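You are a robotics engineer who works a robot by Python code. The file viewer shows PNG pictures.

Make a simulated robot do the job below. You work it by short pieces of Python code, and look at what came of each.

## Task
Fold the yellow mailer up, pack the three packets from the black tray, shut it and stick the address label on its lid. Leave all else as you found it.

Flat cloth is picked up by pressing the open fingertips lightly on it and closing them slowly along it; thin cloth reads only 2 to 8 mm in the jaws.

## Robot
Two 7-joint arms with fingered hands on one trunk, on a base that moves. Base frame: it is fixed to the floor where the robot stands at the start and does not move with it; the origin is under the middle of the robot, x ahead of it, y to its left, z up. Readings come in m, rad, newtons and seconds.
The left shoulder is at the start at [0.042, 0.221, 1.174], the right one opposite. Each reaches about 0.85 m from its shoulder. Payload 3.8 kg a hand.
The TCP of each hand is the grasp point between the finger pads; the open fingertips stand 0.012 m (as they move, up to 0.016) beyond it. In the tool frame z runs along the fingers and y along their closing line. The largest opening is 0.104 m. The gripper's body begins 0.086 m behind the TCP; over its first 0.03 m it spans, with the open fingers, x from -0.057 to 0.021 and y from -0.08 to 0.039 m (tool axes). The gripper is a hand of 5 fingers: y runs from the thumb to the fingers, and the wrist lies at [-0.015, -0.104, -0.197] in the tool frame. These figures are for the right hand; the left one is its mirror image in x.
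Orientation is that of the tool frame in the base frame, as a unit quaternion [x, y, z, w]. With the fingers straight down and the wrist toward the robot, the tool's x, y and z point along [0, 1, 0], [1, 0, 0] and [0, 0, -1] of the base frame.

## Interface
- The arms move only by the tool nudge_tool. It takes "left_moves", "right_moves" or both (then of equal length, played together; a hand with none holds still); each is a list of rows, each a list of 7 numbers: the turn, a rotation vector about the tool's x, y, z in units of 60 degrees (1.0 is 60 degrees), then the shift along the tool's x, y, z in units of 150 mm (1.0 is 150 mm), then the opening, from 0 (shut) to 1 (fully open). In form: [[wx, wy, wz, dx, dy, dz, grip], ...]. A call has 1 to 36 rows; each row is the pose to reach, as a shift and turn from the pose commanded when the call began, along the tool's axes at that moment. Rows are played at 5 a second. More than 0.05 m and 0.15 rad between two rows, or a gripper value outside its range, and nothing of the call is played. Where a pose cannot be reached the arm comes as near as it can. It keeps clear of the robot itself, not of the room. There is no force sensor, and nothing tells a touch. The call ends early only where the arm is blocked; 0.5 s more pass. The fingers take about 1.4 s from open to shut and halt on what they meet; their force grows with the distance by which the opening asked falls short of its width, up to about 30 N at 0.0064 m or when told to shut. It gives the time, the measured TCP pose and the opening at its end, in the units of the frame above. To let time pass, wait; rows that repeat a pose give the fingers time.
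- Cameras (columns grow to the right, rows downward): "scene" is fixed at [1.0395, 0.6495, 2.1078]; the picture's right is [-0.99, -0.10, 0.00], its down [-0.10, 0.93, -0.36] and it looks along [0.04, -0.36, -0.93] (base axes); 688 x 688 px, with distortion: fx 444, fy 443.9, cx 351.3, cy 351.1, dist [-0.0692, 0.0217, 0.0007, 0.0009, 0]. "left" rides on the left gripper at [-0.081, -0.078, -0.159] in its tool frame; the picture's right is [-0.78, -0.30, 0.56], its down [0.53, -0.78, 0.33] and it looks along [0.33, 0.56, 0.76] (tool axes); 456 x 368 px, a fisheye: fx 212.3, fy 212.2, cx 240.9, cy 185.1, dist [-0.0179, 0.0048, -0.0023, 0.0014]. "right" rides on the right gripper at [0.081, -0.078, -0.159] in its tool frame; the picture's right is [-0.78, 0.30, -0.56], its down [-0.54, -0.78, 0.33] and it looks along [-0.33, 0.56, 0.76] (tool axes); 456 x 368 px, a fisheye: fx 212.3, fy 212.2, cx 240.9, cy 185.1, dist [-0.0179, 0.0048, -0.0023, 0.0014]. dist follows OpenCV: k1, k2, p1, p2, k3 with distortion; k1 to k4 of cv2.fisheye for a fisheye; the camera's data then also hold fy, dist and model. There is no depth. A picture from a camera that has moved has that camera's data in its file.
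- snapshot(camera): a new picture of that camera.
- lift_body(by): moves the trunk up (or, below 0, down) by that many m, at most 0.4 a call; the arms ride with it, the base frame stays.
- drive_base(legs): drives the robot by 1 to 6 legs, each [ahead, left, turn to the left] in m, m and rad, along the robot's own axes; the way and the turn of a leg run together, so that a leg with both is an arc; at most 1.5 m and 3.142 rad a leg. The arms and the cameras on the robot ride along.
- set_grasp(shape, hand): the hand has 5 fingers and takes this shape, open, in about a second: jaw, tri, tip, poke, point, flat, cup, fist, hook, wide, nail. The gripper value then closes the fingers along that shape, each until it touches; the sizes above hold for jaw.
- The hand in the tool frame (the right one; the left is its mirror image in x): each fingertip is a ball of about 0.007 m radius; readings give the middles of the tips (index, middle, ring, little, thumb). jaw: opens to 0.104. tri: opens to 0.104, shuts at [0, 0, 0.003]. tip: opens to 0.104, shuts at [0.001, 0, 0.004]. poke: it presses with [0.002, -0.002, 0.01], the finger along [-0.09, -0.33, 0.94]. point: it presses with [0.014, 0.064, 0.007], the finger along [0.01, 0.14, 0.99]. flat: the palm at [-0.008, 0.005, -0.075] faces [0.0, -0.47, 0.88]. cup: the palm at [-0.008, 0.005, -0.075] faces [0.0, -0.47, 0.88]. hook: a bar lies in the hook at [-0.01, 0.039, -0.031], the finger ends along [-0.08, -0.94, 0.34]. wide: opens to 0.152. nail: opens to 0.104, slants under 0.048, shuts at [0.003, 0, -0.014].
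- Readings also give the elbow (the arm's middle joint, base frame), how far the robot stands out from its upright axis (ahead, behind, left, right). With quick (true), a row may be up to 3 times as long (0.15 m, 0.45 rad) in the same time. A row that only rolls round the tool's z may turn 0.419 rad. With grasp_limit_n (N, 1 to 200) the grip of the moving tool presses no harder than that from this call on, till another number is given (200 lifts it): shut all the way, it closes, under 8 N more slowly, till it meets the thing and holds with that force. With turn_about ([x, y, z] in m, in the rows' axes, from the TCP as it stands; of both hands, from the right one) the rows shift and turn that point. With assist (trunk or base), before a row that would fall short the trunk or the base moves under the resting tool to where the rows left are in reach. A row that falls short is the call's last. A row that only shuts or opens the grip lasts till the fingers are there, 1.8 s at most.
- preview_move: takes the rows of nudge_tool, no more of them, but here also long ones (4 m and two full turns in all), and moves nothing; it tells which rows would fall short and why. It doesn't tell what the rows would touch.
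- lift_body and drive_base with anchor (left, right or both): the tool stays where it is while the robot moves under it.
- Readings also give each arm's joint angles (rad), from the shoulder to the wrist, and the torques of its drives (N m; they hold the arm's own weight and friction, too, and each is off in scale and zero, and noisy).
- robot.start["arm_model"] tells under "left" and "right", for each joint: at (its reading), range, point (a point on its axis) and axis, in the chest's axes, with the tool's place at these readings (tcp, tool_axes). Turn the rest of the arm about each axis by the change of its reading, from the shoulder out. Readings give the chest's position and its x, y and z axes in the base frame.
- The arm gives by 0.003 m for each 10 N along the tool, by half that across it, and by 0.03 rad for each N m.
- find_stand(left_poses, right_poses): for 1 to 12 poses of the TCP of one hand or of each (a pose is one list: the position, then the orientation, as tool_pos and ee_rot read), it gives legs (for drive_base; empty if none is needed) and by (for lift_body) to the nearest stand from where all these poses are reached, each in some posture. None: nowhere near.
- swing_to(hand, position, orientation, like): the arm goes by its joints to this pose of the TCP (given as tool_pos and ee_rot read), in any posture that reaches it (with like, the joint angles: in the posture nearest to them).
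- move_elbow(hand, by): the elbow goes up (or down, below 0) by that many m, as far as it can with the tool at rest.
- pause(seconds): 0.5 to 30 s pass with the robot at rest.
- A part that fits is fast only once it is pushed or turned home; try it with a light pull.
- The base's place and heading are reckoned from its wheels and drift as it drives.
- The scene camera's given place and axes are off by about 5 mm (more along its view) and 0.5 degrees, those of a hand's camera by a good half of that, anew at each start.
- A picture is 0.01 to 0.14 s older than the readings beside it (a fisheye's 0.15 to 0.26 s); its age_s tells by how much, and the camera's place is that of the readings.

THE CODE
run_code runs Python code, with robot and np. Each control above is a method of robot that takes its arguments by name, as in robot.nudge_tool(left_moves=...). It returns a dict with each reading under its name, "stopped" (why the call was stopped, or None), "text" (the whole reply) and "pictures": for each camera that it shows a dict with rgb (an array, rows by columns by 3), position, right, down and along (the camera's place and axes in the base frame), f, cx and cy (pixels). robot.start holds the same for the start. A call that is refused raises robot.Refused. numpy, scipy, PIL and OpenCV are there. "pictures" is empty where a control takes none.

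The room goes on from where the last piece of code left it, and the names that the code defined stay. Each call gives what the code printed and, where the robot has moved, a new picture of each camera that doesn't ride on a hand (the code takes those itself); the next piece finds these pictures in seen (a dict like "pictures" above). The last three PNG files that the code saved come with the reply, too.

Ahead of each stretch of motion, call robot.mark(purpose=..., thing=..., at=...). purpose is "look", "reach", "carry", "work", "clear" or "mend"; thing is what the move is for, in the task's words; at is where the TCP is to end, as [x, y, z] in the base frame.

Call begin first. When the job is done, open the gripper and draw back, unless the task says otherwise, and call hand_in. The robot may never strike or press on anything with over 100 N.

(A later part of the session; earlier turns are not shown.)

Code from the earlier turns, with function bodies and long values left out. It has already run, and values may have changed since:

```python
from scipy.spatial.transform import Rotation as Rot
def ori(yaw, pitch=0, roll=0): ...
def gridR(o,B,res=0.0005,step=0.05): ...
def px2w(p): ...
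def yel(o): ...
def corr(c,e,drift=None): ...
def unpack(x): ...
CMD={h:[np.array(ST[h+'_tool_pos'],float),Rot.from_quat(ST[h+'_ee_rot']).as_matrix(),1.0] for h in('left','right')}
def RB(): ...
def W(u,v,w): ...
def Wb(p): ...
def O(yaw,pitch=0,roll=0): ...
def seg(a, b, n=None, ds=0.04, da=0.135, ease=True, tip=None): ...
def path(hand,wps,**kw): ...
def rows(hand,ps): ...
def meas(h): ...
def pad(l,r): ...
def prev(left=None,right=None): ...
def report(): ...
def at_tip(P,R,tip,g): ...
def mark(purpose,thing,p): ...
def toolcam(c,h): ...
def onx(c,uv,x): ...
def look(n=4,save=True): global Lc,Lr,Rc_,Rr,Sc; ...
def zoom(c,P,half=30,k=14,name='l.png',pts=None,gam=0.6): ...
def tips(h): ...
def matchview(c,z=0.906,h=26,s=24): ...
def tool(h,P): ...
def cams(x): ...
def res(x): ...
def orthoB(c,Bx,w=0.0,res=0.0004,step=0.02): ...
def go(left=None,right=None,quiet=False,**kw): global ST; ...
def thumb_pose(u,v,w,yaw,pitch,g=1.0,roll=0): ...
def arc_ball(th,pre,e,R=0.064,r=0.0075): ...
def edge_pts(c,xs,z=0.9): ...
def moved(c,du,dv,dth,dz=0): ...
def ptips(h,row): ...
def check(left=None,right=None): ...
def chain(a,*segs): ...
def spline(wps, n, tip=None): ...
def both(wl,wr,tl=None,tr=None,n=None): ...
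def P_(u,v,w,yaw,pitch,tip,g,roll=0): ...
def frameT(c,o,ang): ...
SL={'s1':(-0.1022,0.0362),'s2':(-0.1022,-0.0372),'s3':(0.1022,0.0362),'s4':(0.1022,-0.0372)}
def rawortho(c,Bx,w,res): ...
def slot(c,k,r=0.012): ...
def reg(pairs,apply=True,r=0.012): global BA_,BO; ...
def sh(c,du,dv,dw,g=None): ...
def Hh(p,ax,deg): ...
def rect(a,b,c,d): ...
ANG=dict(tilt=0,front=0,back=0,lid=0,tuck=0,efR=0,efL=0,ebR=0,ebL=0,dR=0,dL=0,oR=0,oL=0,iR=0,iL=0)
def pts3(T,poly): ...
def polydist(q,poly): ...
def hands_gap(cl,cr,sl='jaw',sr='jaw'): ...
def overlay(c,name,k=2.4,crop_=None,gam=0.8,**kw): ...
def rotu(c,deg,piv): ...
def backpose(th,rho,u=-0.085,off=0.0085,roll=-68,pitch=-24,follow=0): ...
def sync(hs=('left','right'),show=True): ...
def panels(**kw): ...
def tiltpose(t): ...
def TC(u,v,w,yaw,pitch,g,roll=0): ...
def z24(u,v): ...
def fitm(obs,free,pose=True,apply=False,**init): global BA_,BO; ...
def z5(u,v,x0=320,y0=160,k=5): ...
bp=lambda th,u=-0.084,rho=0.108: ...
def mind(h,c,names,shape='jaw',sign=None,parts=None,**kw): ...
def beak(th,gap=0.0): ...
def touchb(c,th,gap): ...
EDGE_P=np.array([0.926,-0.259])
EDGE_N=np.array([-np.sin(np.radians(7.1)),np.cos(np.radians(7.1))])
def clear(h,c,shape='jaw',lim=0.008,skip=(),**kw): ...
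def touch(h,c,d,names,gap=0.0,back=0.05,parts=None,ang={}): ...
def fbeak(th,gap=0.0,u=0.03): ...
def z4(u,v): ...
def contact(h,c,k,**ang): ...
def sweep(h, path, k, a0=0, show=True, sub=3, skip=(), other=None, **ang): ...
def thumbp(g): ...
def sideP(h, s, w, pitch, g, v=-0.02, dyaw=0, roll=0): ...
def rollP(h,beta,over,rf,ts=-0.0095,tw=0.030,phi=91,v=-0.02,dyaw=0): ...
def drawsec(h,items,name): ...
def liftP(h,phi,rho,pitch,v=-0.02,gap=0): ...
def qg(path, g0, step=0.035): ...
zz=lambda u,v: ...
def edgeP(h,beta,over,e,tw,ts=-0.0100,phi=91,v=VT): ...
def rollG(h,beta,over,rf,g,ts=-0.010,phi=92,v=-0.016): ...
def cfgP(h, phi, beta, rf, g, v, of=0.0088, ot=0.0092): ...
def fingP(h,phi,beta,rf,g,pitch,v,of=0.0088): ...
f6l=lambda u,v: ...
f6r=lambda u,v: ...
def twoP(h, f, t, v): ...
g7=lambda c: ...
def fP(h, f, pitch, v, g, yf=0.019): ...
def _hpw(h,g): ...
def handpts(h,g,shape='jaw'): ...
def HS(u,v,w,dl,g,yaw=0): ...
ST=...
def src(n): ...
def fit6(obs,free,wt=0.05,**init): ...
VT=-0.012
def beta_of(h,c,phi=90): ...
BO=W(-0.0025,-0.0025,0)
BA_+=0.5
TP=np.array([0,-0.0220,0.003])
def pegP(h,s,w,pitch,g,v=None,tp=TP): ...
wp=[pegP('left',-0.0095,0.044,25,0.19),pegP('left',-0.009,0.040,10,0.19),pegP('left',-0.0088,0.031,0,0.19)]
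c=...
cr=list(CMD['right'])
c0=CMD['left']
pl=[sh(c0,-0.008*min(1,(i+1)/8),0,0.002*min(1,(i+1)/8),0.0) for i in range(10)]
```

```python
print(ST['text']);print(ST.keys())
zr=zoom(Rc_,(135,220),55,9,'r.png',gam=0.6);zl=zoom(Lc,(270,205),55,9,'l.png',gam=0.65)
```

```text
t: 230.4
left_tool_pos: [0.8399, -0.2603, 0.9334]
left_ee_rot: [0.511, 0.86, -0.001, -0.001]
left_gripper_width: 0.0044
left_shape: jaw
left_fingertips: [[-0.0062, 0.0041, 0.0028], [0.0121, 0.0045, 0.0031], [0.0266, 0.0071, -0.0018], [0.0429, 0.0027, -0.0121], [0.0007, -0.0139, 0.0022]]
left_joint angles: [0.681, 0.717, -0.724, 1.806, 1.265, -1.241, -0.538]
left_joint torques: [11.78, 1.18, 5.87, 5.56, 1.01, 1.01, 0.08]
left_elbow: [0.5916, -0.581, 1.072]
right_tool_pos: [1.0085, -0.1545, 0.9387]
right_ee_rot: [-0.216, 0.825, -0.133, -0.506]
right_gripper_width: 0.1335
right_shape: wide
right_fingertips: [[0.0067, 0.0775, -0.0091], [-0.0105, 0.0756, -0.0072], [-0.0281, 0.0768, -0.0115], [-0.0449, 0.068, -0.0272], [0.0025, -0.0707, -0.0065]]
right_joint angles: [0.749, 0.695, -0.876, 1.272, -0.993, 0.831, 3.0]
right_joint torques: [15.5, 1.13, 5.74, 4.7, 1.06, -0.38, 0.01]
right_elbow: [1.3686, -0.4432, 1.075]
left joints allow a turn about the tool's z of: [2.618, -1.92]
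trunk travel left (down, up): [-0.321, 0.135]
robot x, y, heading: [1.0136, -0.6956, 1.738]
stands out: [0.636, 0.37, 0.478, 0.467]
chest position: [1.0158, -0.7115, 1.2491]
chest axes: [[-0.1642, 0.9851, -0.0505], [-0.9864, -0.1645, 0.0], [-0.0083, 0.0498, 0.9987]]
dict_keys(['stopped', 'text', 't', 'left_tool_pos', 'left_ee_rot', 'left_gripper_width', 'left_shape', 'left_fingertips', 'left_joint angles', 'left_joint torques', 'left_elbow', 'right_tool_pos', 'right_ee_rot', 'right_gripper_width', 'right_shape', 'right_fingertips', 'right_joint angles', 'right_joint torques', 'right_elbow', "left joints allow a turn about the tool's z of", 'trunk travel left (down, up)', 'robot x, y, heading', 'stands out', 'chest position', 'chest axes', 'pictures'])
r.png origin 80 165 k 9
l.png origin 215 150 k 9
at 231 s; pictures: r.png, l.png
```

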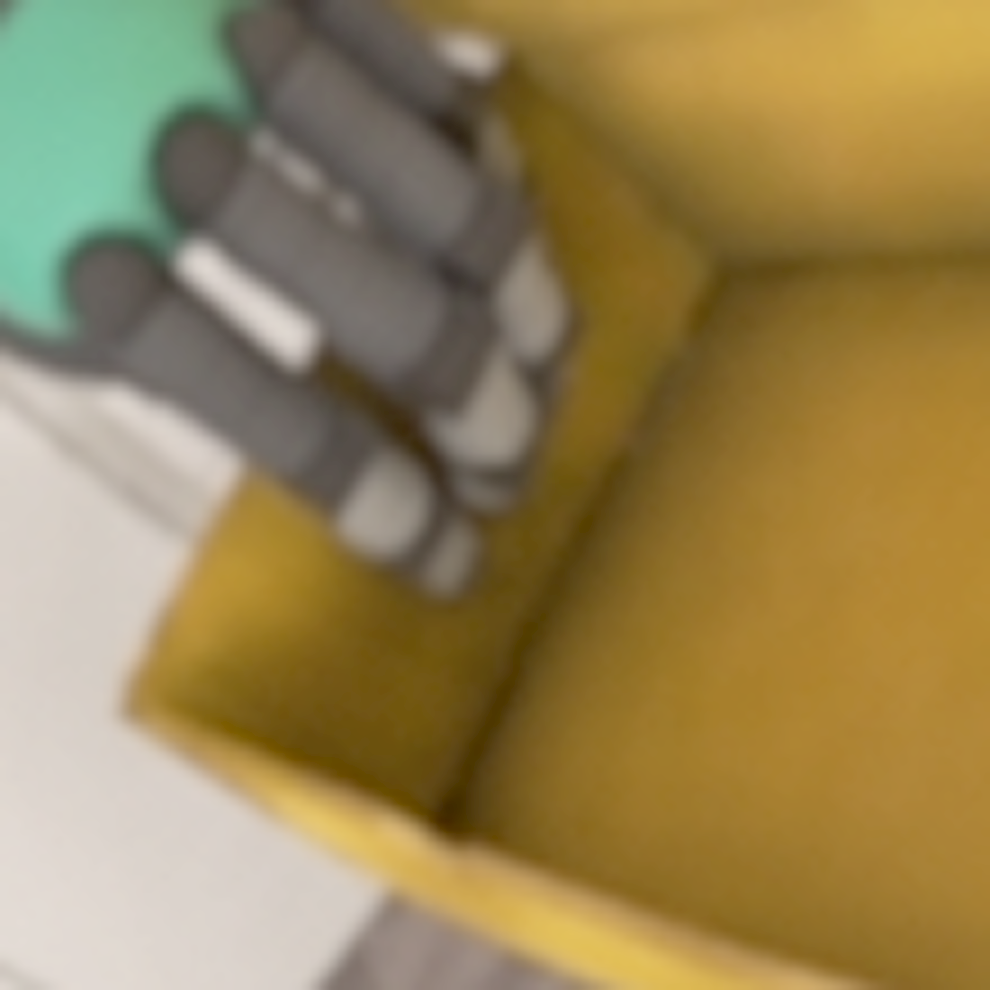

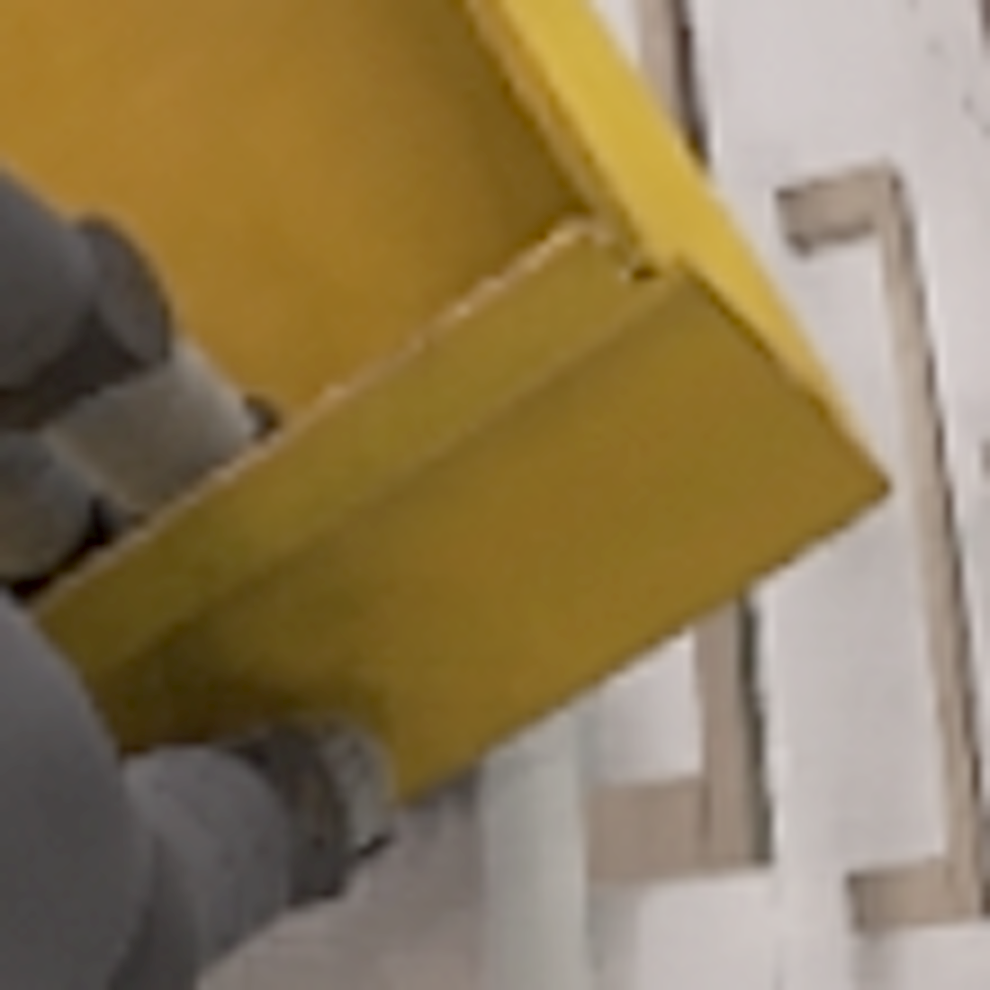

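```python
_panels0=panels
def panels(**kw):
    out=_panels0(**{k:v for k,v in kw.items() if k not in('stL','stR')});A=dict(ANG);A.update(kw)
    for s,n in((1,'R'),(-1,'L')):
        if A.get('st'+n) is not None:
            ax=(0,-s,0);To=out['o'+n][0];Ts=To@Hh((s*.171,0),ax,A['st'+n]);out['s'+n]=(Ts,out['s'+n][1])
            out['i'+n]=(Ts@Hh((s*.178,0),ax,A['i'+n]-A['st'+n]),out['i'+n][1])
    return out
obs=[(Rc_,'base',SL['s3'],z24(633,503)),(Rc_,'front',(.1055,-.133),z24(484,684)),(Lc,'base',(-.109,-.0695),zl(889,487)),(Rc_,'oR',(.171,-.0695),z24(751,764)),
(Rc_,'lid',(.098,.265),z24(370,96)),(Rc_,'dR',(.151,.24),z24(565,80)),(Lc,'oL',(-.171,-.0695),zl(680,262)),(Lc,'oL',(-.171,-.067),zl(645,280)),(Lc,'sL',(-.178,-.067),zl(590,222)),(Rc_,'sL',(-.178,-.067),zr(125,712)),
(Rc_,'back',(.1055,.131),z24(607,360)),(Rc_,'base',(.1055,.068),z24(652,452)),(Lc,'front',(.1055,-.133),z24(519,170)),(Lc,'base',SL['s3'],z24(463,326)),(Rc_,'base',(-.103,.067),zr(715,268)),(Lc,'lid',(-.098,.265),z24(80,478)),(Lc,'lid',(.098,.265),z24(219,190))]
x=fit6(obs,['front','back','oL','lid','stL'],iL=180,stL=70)
overlay(Lc,'l.png',9,(215,150,325,260),iL=180,stL=90);overlay(Rc_,'r.png',9,(80,165,190,275),iL=180,stL=90)
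```

```text
du,dv,dw mm [-2.1  1.7  0.6] rot u,v,w [0.6 0.1 1.5] {'front': 91.5, 'back': 92.5, 'oL': 91.7, 'lid': 5.9, 'stL': 30.9} res [2.  0.4 1.7 1.6 0.8 0.6 0.3 0.7 1.4 2.7 1.3 2.8 2.7 1.2 3.4 0.2 3.5]
at 231 s; pictures: l.png, r.png
```

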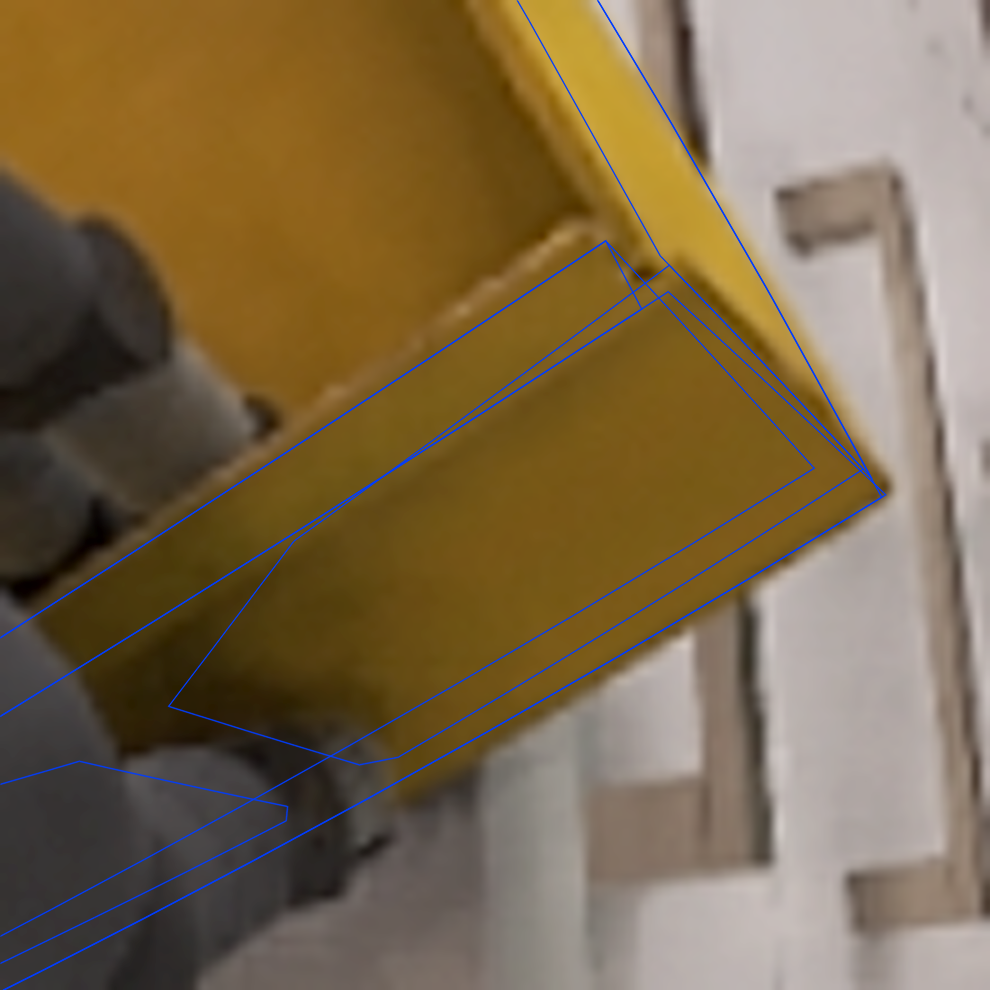

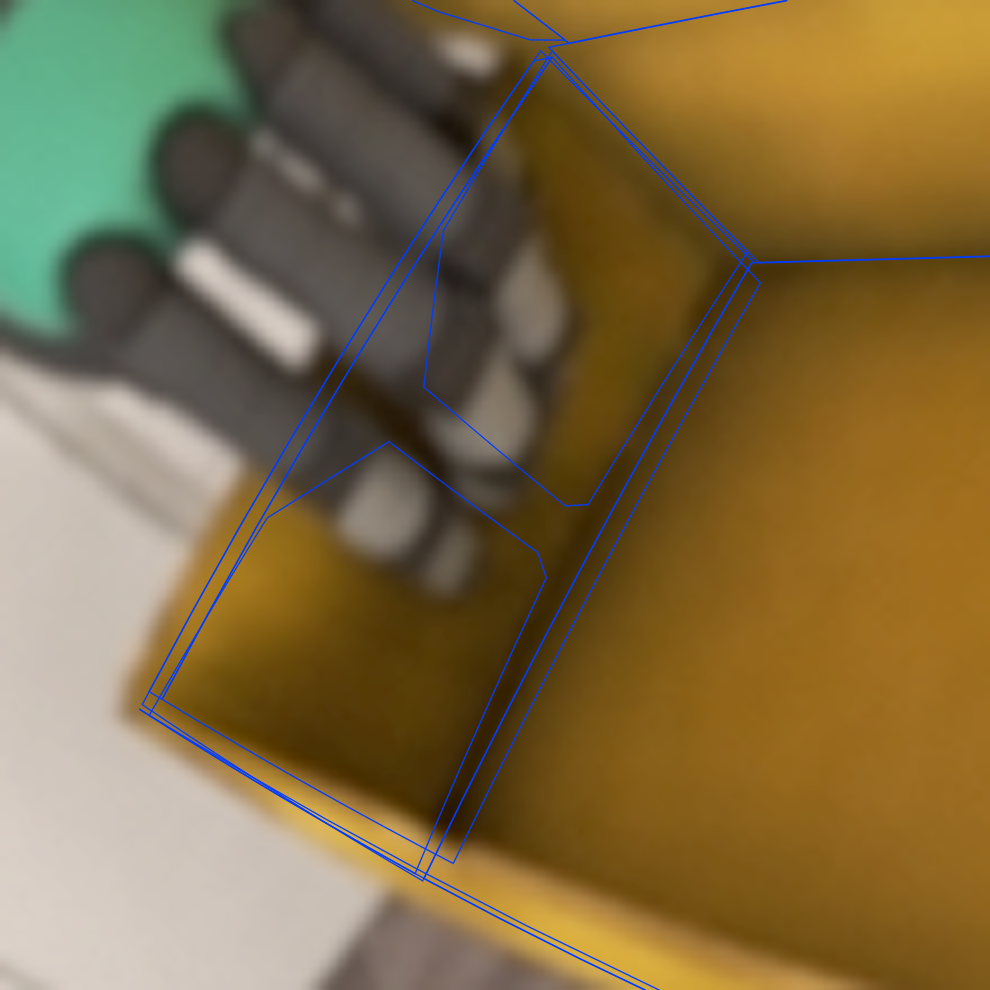

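```python
c0=CMD['left'];pl=[sh(c0,0.001*t,0,-0.020*t,0.0) for t in (0,0,0.2,0.4,0.6,0.8,1,1)]
cr=list(CMD['right']);cr[2]=0.97
print(Wb(pl[-1][0]),clear('left',pl[-1],iL=180,back=91,lid=8,lim=0.006))
mark('work','yellow mailer: left inner wall tabs',pl[-1][0]);go(pl,[cr]*len(pl),grasp_limit_n=9)
look(2,True);print(Wb(tips('left')));print(ST['left_fingertips']);print(Wb(tips('right')))
zr=zoom(Rc_,(135,220),55,9,'a.png',gam=0.6)
```

```text
[-0.1018 -0.012   0.016 ] ['index-base(in) 4', 'middle-base(in) 3', 'thumb-base(in) 4', 'index-efL(in) -0', 'middle-efL(in) 1', 'thumb-efL(out) -9', 'little-ebL(in) -1', 'middle-ebL(in) 2', 'ring-ebL(in) 1', 'index-oL(in) 0', 'little-oL(in) 0', 'middle-oL(in) 0', 'ring-oL(in) 1', 'thumb-oL(in) -9', 'little-sL(in) 6', 'thumb-sL(in) -3', 'index-iL(out) -7', 'little-iL(out) -7', 'middle-iL(out) -7', 'ring-iL(out) -6', 'thumb-iL(in) -5', 'middle-table 5']
t 237.6
left box [-0.1025 -0.0111  0.018 ] err [-0.0007  0.0009  0.002 ] rot [0.0045 0.0003 0.0002] w 0.0066 q [0.66, 0.712, -0.737, 1.791, 1.25, -1.213, -0.555] tq [8.19, 1.17, 3.64, 3.79, 0.38, 1.07, -0.02]
right box [0.0962 0.0034 0.0377] err [ 0.0017  0.001  -0.0013] rot [0.0005 0.0024 0.0009] w 0.1357 q [0.745, 0.696, -0.874, 1.278, -0.993, 0.819, 3.004] tq [14.29, 1.21, 5.47, 6.08, 0.96, 0.03, -0.08]
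[[-0.0984 -0.0173  0.0152]
 [-0.0993 -0.0005  0.0172]
 [-0.0935  0.016   0.0187]
 [-0.0991  0.0306  0.0296]
 [-0.1194 -0.0115  0.015 ]]
[[-0.0062, 0.0041, 0.0028], [0.0106, 0.0032, 0.0008], [0.0271, 0.009, -0.0006], [0.0418, 0.0034, -0.0114], [-0.0004, -0.0169, 0.003]]
[[ 0.1024  0.0808  0.0477]
 [ 0.1087  0.081   0.032 ]
 [ 0.1211  0.0832  0.0194]
 [ 0.1423  0.0752  0.0126]
 [ 0.0999 -0.0631  0.0425]]
a.png origin 80 165 k 9
at 238 s; pictures: scene, l.png, r.png, a.png
```

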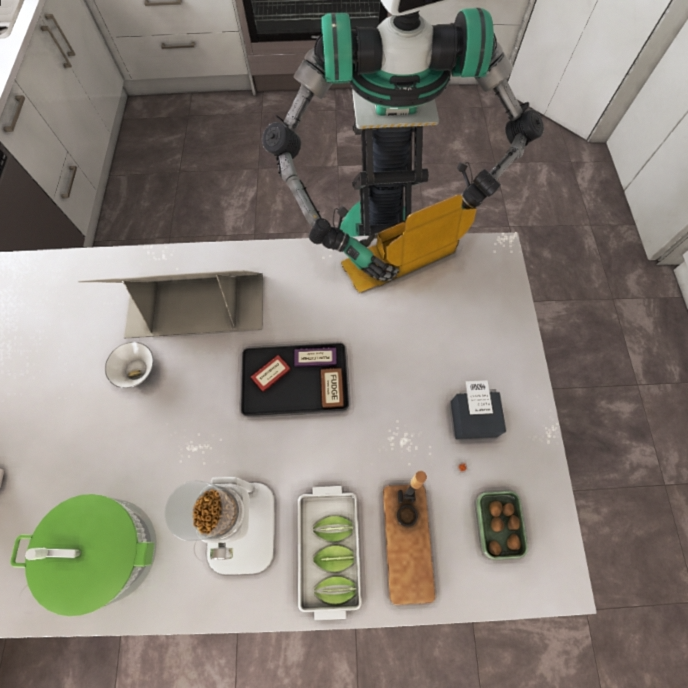

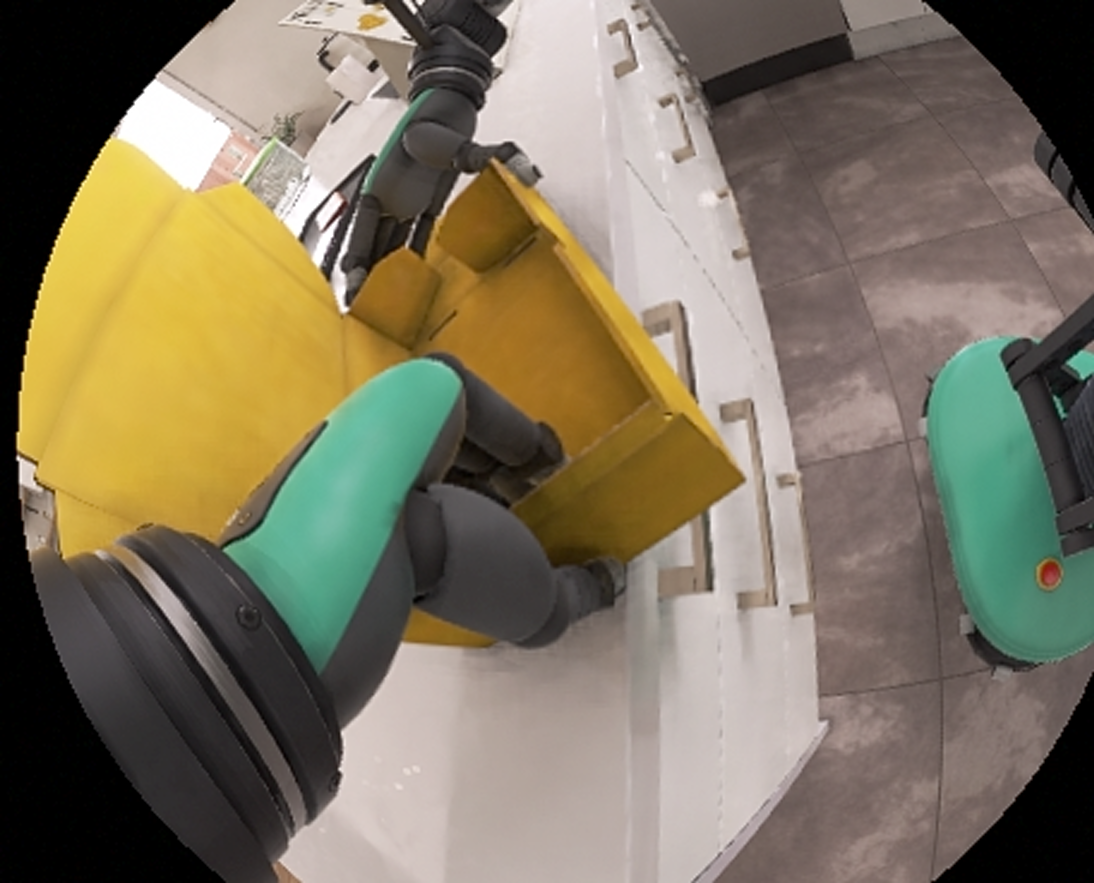

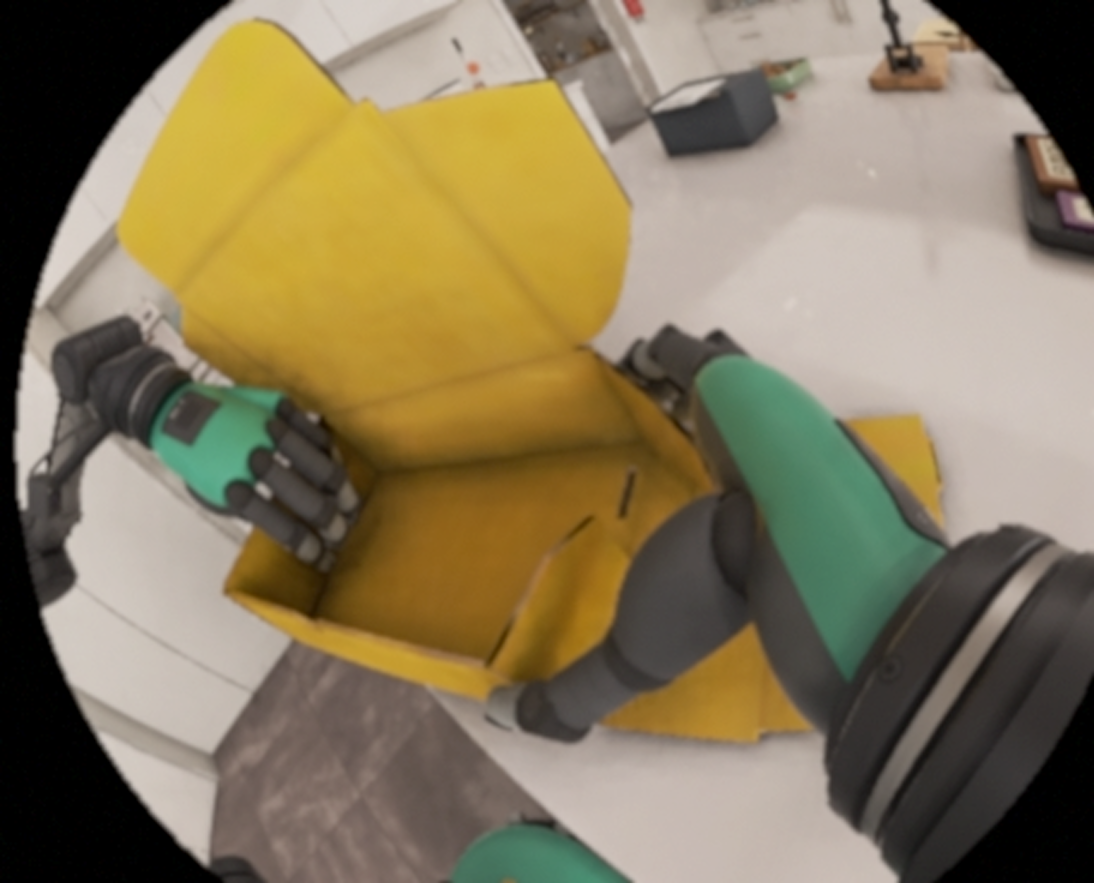

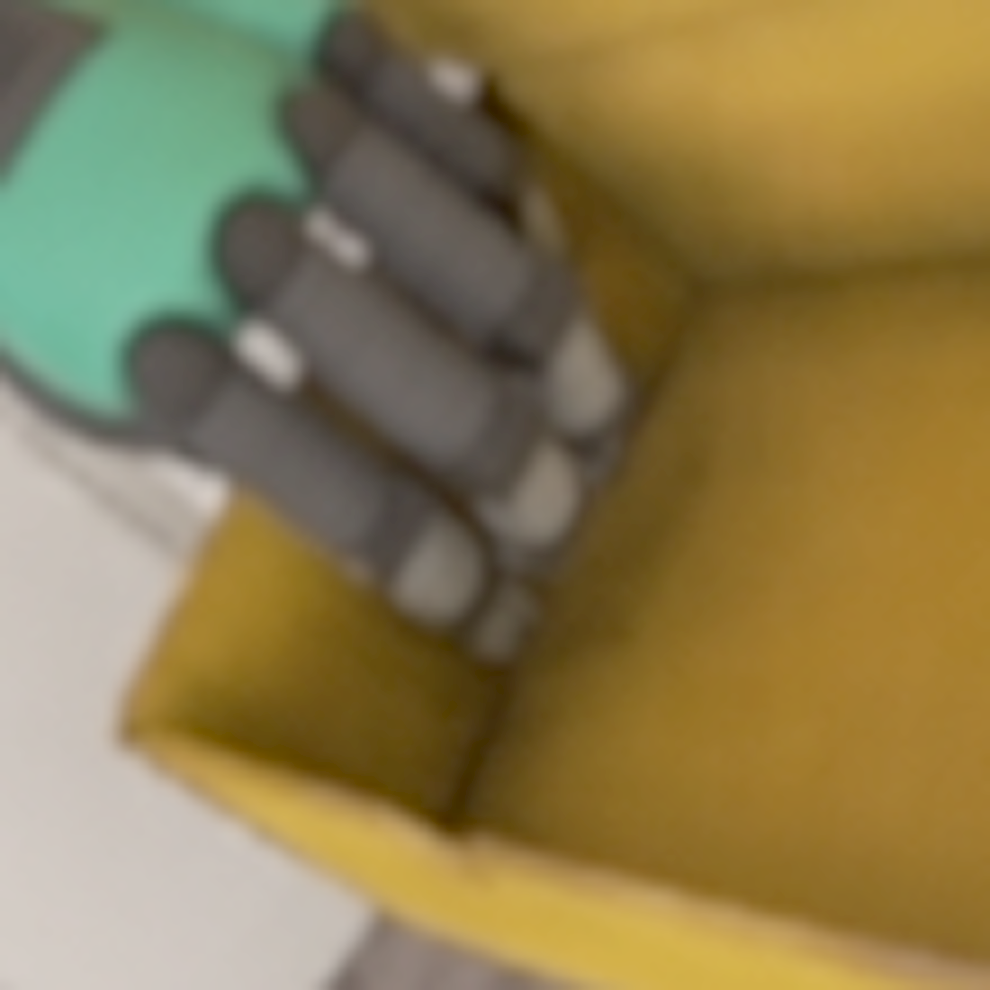

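```python
zl=zoom(Lc,(265,200),55,9,'l.png',gam=0.65);zr2=zoom(Rc_,(235,235),90,5.5,'r.png',gam=0.65)
```

```text
l.png origin 210 145 k 9
r.png origin 145 145 k 5.5
at 238 s; pictures: l.png, r.png
```

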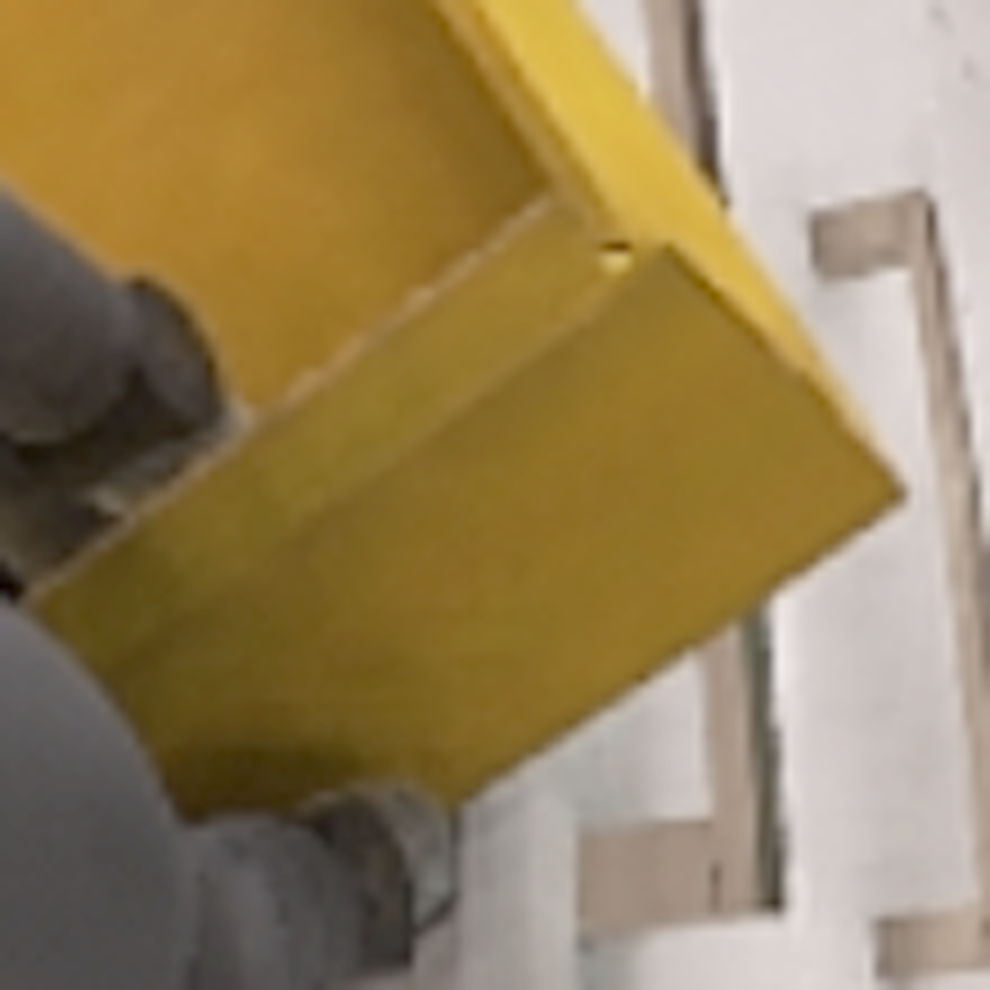

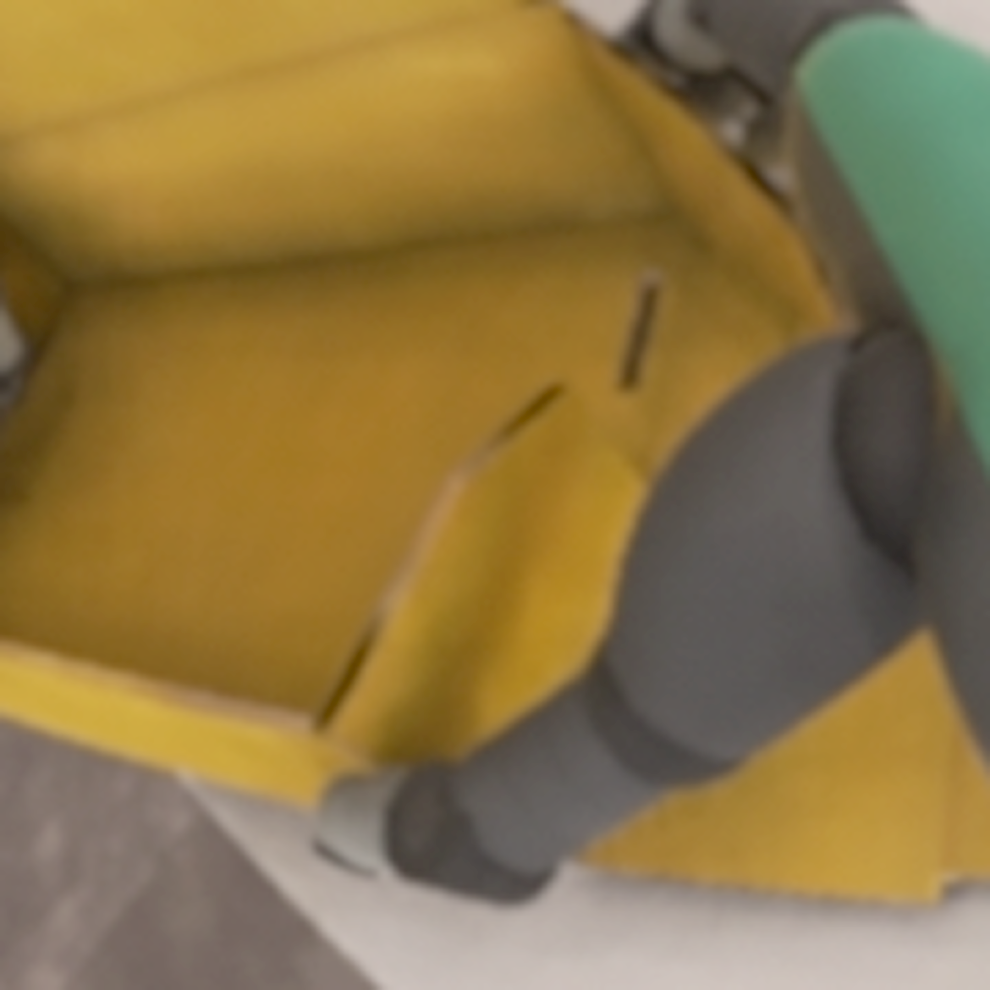

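```python
obs=[(Rc_,'base',SL['s3'],zr2(640,333)),(Rc_,'front',(.1055,-.133),zr2(318,728)),(Lc,'base',(-.109,-.0695),zl(906,492)),(Rc_,'oR',(.171,-.0695),zr2(938,903)),
(Rc_,'lid',(.098,.265),z24(364,100)),(Rc_,'dR',(.151,.24),z24(552,80)),(Lc,'oL',(-.171,-.0695),zl(668,245)),(Lc,'oL',(-.171,-.067),zl(625,272)),(Lc,'sL',(-.178,-.067),zl(555,197)),(Rc_,'sL',(-.178,-.067),zr(122,735)),
(Rc_,'base',(.1055,.068),zr2(678,215)),(Lc,'front',(.1055,-.133),z24(494,159)),(Lc,'base',SL['s3'],z24(441,326)),(Rc_,'base',(-.103,.067),zr(697,290)),(Lc,'lid',(-.098,.265),z24(36,478)),(Lc,'lid',(.098,.265),z24(192,193)),(Rc_,'back',(.098,.131),z24(585,347)),(Lc,'back',(.098,.131),z24(341,318))]
x=fit6(obs,['front','back','oL','lid','stL'],iL=180,stL=70)
def edge_d(P): return (np.array(P)[...,:2]-EDGE_P)@EDGE_N
print(EDGE_P,EDGE_N,edge_d(BO))
```

```text
du,dv,dw mm [-3.3  5.  -0.1] rot u,v,w [ 1.  -0.5  3.7] {'front': 92.3, 'back': 87.3, 'oL': 90.1, 'lid': 13.2, 'stL': 55.8} res [1.3 0.3 1.  1.5 1.2 0.1 1.1 0.7 2.  0.6 1.4 2.  0.7 2.  0.5 4.  2.5 1.1]
[ 0.926 -0.259] [-0.1236  0.9923] 0.055445500853684354
at 238 s; pictures: none, as the robot has not moved
```

```python
BO=W(-0.0033,0.005,0);BA_+=3.7
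ANG.update(front=91,back=89,lid=11,oL=90,iL=180,ebR=55)
def Rz(a): return Rot.from_euler('z',a,degrees=True).as_matrix()
relL=[Wb(CMD['left'][0]),RB().T@CMD['left'][1]];print(relL)
ED=np.array([EDGE_N[1],-EDGE_N[0]])
def newbox(ang,along,ve=-0.026):
    # box frame whose point (0.108,ve) lies on the table edge
    e=EDGE_P+ED*along;o=e-(Rz(ang)@np.array([0.108,ve,0]))[:2];return np.r_[o,0.9]
for ang,al in((-15,0.09),(-15,0.06),(-15,0.12)):
    o=newbox(ang,al);hy=ang-1.5
    c=[o+Rz(ang)@relL[0],ori(hy),0.0];print(ang,al,o,c[0],edge_d(o))
    pl=seg(CMD['left'],c,8);print(check(pl))
    t=robot.preview_move(left_moves=rows('left',[c]))['text'];print(t[:600])
```

```text
[array([-0.0994, -0.0106,  0.016 ]), array([[ 0.0645,  0.9979,  0.    ],
       [ 0.9979, -0.0645, -0.    ],
       [-0.    ,  0.    , -1.    ]])]
-15 0.09 [ 0.9177 -0.1948  0.9   ] [ 0.819  -0.1793  0.916 ] 0.06472196482171926
True
every row is in reach
left fingertips at the last pose, as now bent (base frame): [[0.821, -0.186, 0.913], [0.825, -0.171, 0.915], [0.835, -0.156, 0.917], [0.834, -0.14, 0.928], [0.803, -0.175, 0.913]]
-15 0.06 [ 0.8879 -0.1985  0.9   ] [ 0.7892 -0.183   0.916 ] 0.06472196482171926
True
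every row is in reach
left fingertips at the last pose, as now bent (base frame): [[0.791, -0.19, 0.913], [0.795, -0.174, 0.915], [0.806, -0.16, 0.917], [0.804, -0.144, 0.928], [0.773, -0.178, 0.913]]
-15 0.12 [ 0.9475 -0.1911  0.9   ] [ 0.8487 -0.1756  0.916 ] 0.06472196482171924
True
every row is in reach
left fingertips at the last pose, as now bent (base frame): [[0.851, -0.183, 0.913], [0.855, -0.167, 0.915], [0.865, -0.152, 0.917], [0.864, -0.136, 0.928], [0.833, -0.171, 0.914]]
at 240 s; pictures: scene
```

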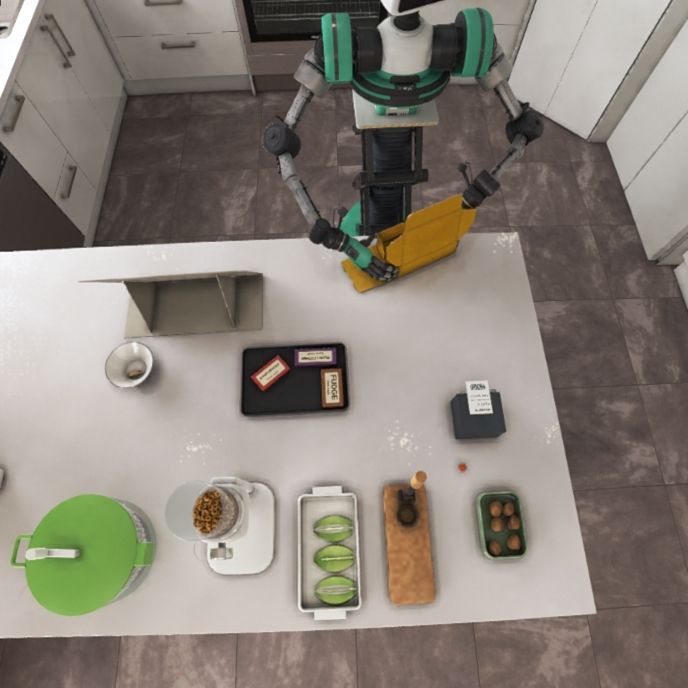

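```python
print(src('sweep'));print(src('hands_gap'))
def desc(c):
    R=RB().T@c[1];y=R[:,1];z=R[:,2]
    return np.round(Wb(c[0]),4),'yaw %.0f pitch %.0f g %.2f'%(np.degrees(np.arctan2(-R[0,0],R[1,0])),np.degrees(np.arctan2(y[2],-z[2])),c[2])
for nm_ in ('EBL','EFR'):
    v_=globals()[nm_];print(nm_,len(v_))
    for c in v_:
        try: print(np.round(c[0],3),np.round(np.degrees(np.arctan2(-c[1][0,0],c[1][1,0])),0),np.round(np.degrees(np.arctan2(c[1][2,1],-c[1][2,2])),0))
        except Exception: print(c)
c0=list(CMD['right']);c0[2]=1.0
w1=sh(c0,0.035,-0.002,0.012);w2=[W(0.20,-0.03,0.10),Rot.from_matrix(c0[1]).as_matrix()@Rot.from_rotvec([0,0,-0.45]).as_matrix(),1.0]
pr=spline([c0,w1,w2],None)
for c in pr: print(desc(c),clear('right',c,'wide',lim=0.008))
print(check(None,pr))
```

```text
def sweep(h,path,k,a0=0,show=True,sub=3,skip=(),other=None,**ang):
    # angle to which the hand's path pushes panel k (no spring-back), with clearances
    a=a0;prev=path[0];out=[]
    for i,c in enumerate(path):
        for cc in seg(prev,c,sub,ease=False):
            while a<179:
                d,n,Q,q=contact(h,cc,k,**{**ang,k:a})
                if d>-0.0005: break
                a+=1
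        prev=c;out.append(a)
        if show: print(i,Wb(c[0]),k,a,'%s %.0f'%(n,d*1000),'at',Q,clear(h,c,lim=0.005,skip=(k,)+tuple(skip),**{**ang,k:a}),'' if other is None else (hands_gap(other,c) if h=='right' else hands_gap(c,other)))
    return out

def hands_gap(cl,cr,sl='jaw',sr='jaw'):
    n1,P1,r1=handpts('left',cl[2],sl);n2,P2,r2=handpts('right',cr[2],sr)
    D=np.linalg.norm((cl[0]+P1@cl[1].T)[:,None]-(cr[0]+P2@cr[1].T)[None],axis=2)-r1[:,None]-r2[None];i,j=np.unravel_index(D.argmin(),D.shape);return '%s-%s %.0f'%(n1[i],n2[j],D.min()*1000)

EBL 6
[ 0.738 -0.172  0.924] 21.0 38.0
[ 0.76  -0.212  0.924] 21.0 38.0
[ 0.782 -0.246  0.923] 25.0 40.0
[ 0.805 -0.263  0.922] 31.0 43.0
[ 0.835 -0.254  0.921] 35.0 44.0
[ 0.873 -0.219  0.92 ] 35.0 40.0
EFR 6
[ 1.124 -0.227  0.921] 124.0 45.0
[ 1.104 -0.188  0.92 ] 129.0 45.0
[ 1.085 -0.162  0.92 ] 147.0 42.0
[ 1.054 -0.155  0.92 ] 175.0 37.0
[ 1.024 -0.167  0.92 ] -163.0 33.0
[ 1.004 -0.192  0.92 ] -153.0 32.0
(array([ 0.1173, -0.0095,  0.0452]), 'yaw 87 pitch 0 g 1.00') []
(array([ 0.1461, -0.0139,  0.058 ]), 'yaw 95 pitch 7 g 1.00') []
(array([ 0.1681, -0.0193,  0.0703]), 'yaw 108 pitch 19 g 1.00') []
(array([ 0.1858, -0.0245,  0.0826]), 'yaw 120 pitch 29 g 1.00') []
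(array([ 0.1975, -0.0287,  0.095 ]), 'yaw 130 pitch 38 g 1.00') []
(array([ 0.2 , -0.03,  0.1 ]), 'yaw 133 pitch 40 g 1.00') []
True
at 242 s; pictures: scene
```

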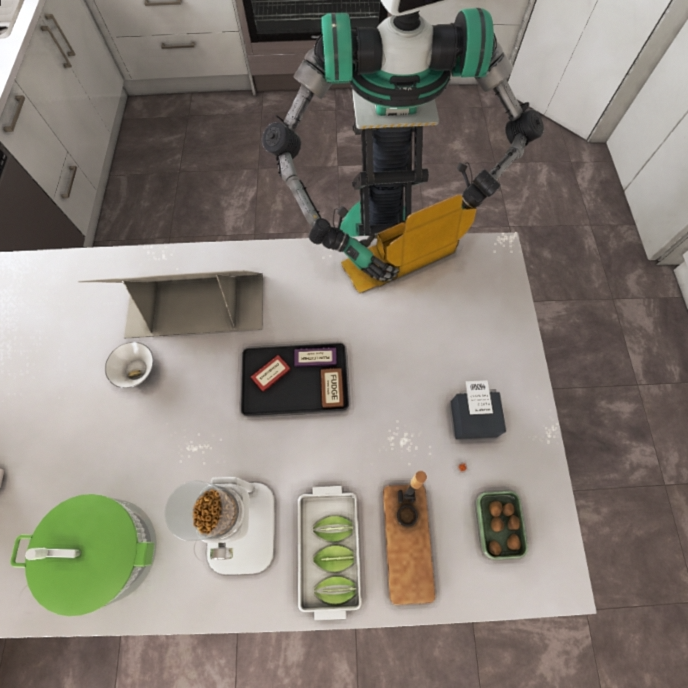

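```python
pr=[sh(c0,0.004,0,0.001)]+pr
mark('clear','yellow mailer: front and back walls',pr[-1][0]);go(None,pr,grasp_limit_n=200)
ST=robot.set_grasp(shape='jaw',hand='right');report()
look(2,True);print(Wb(tips('left')));print(ST['left_fingertips'],ST['right_fingertips'])
```

```text
t 244.0
left box [-0.1    -0.0092  0.0165] err [-0.0006  0.0014  0.0005] rot [ 0.0009 -0.0018 -0.0008] w 0.0077 q [0.658, 0.71, -0.737, 1.789, 1.25, -1.21, -0.557] tq [9.32, 2.97, 4.92, 3.63, 0.15, 0.61, 0.01]
right box [ 0.1988 -0.0289  0.1009] err [-0.0012  0.0011  0.0009] rot [ 0.0035  0.0015 -0.0004] w 0.1514 q [0.848, 0.642, -0.665, 0.885, -0.782, 1.314, 2.421] tq [16.06, 4.28, 5.48, 4.79, 1.22, 0.2, -0.18]
left box [-0.1    -0.0092  0.0165] err [-0.0006  0.0014  0.0005] rot [ 0.0009 -0.0018 -0.0008] w 0.0077 q [0.658, 0.71, -0.737, 1.789, 1.25, -1.21, -0.557] tq [9.1, 2.67, 4.52, 3.43, 0.16, 0.58, -0.07]
right box [ 0.1991 -0.0303  0.0998] err [-0.0009 -0.0003 -0.0002] rot [ 0.0047  0.0005 -0.0022] w 0.1005 q [0.85, 0.642, -0.667, 0.883, -0.782, 1.316, 2.421] tq [16.54, 4.3, 4.94, 4.22, 1.12, 0.1, -0.07]
[[-0.0958 -0.0156  0.0137]
 [-0.0951  0.0022  0.0147]
 [-0.0892  0.0172  0.0171]
 [-0.0939  0.0322  0.0279]
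 [-0.115  -0.0081  0.0147]]
[[-0.0061, 0.0046, 0.0028], [0.0117, 0.0041, 0.0018], [0.0271, 0.009, -0.0006], [0.0418, 0.0034, -0.0114], [0.0002, -0.0151, 0.0018]] [[0.0055, 0.0595, 0.0025], [-0.0114, 0.0603, 0.0035], [-0.028, 0.0653, -0.0013], [-0.0442, 0.0597, -0.0214], [-0.0004, -0.0596, 0.001]]
at 245 s; pictures: scene, l.png, r.png, a.png
```

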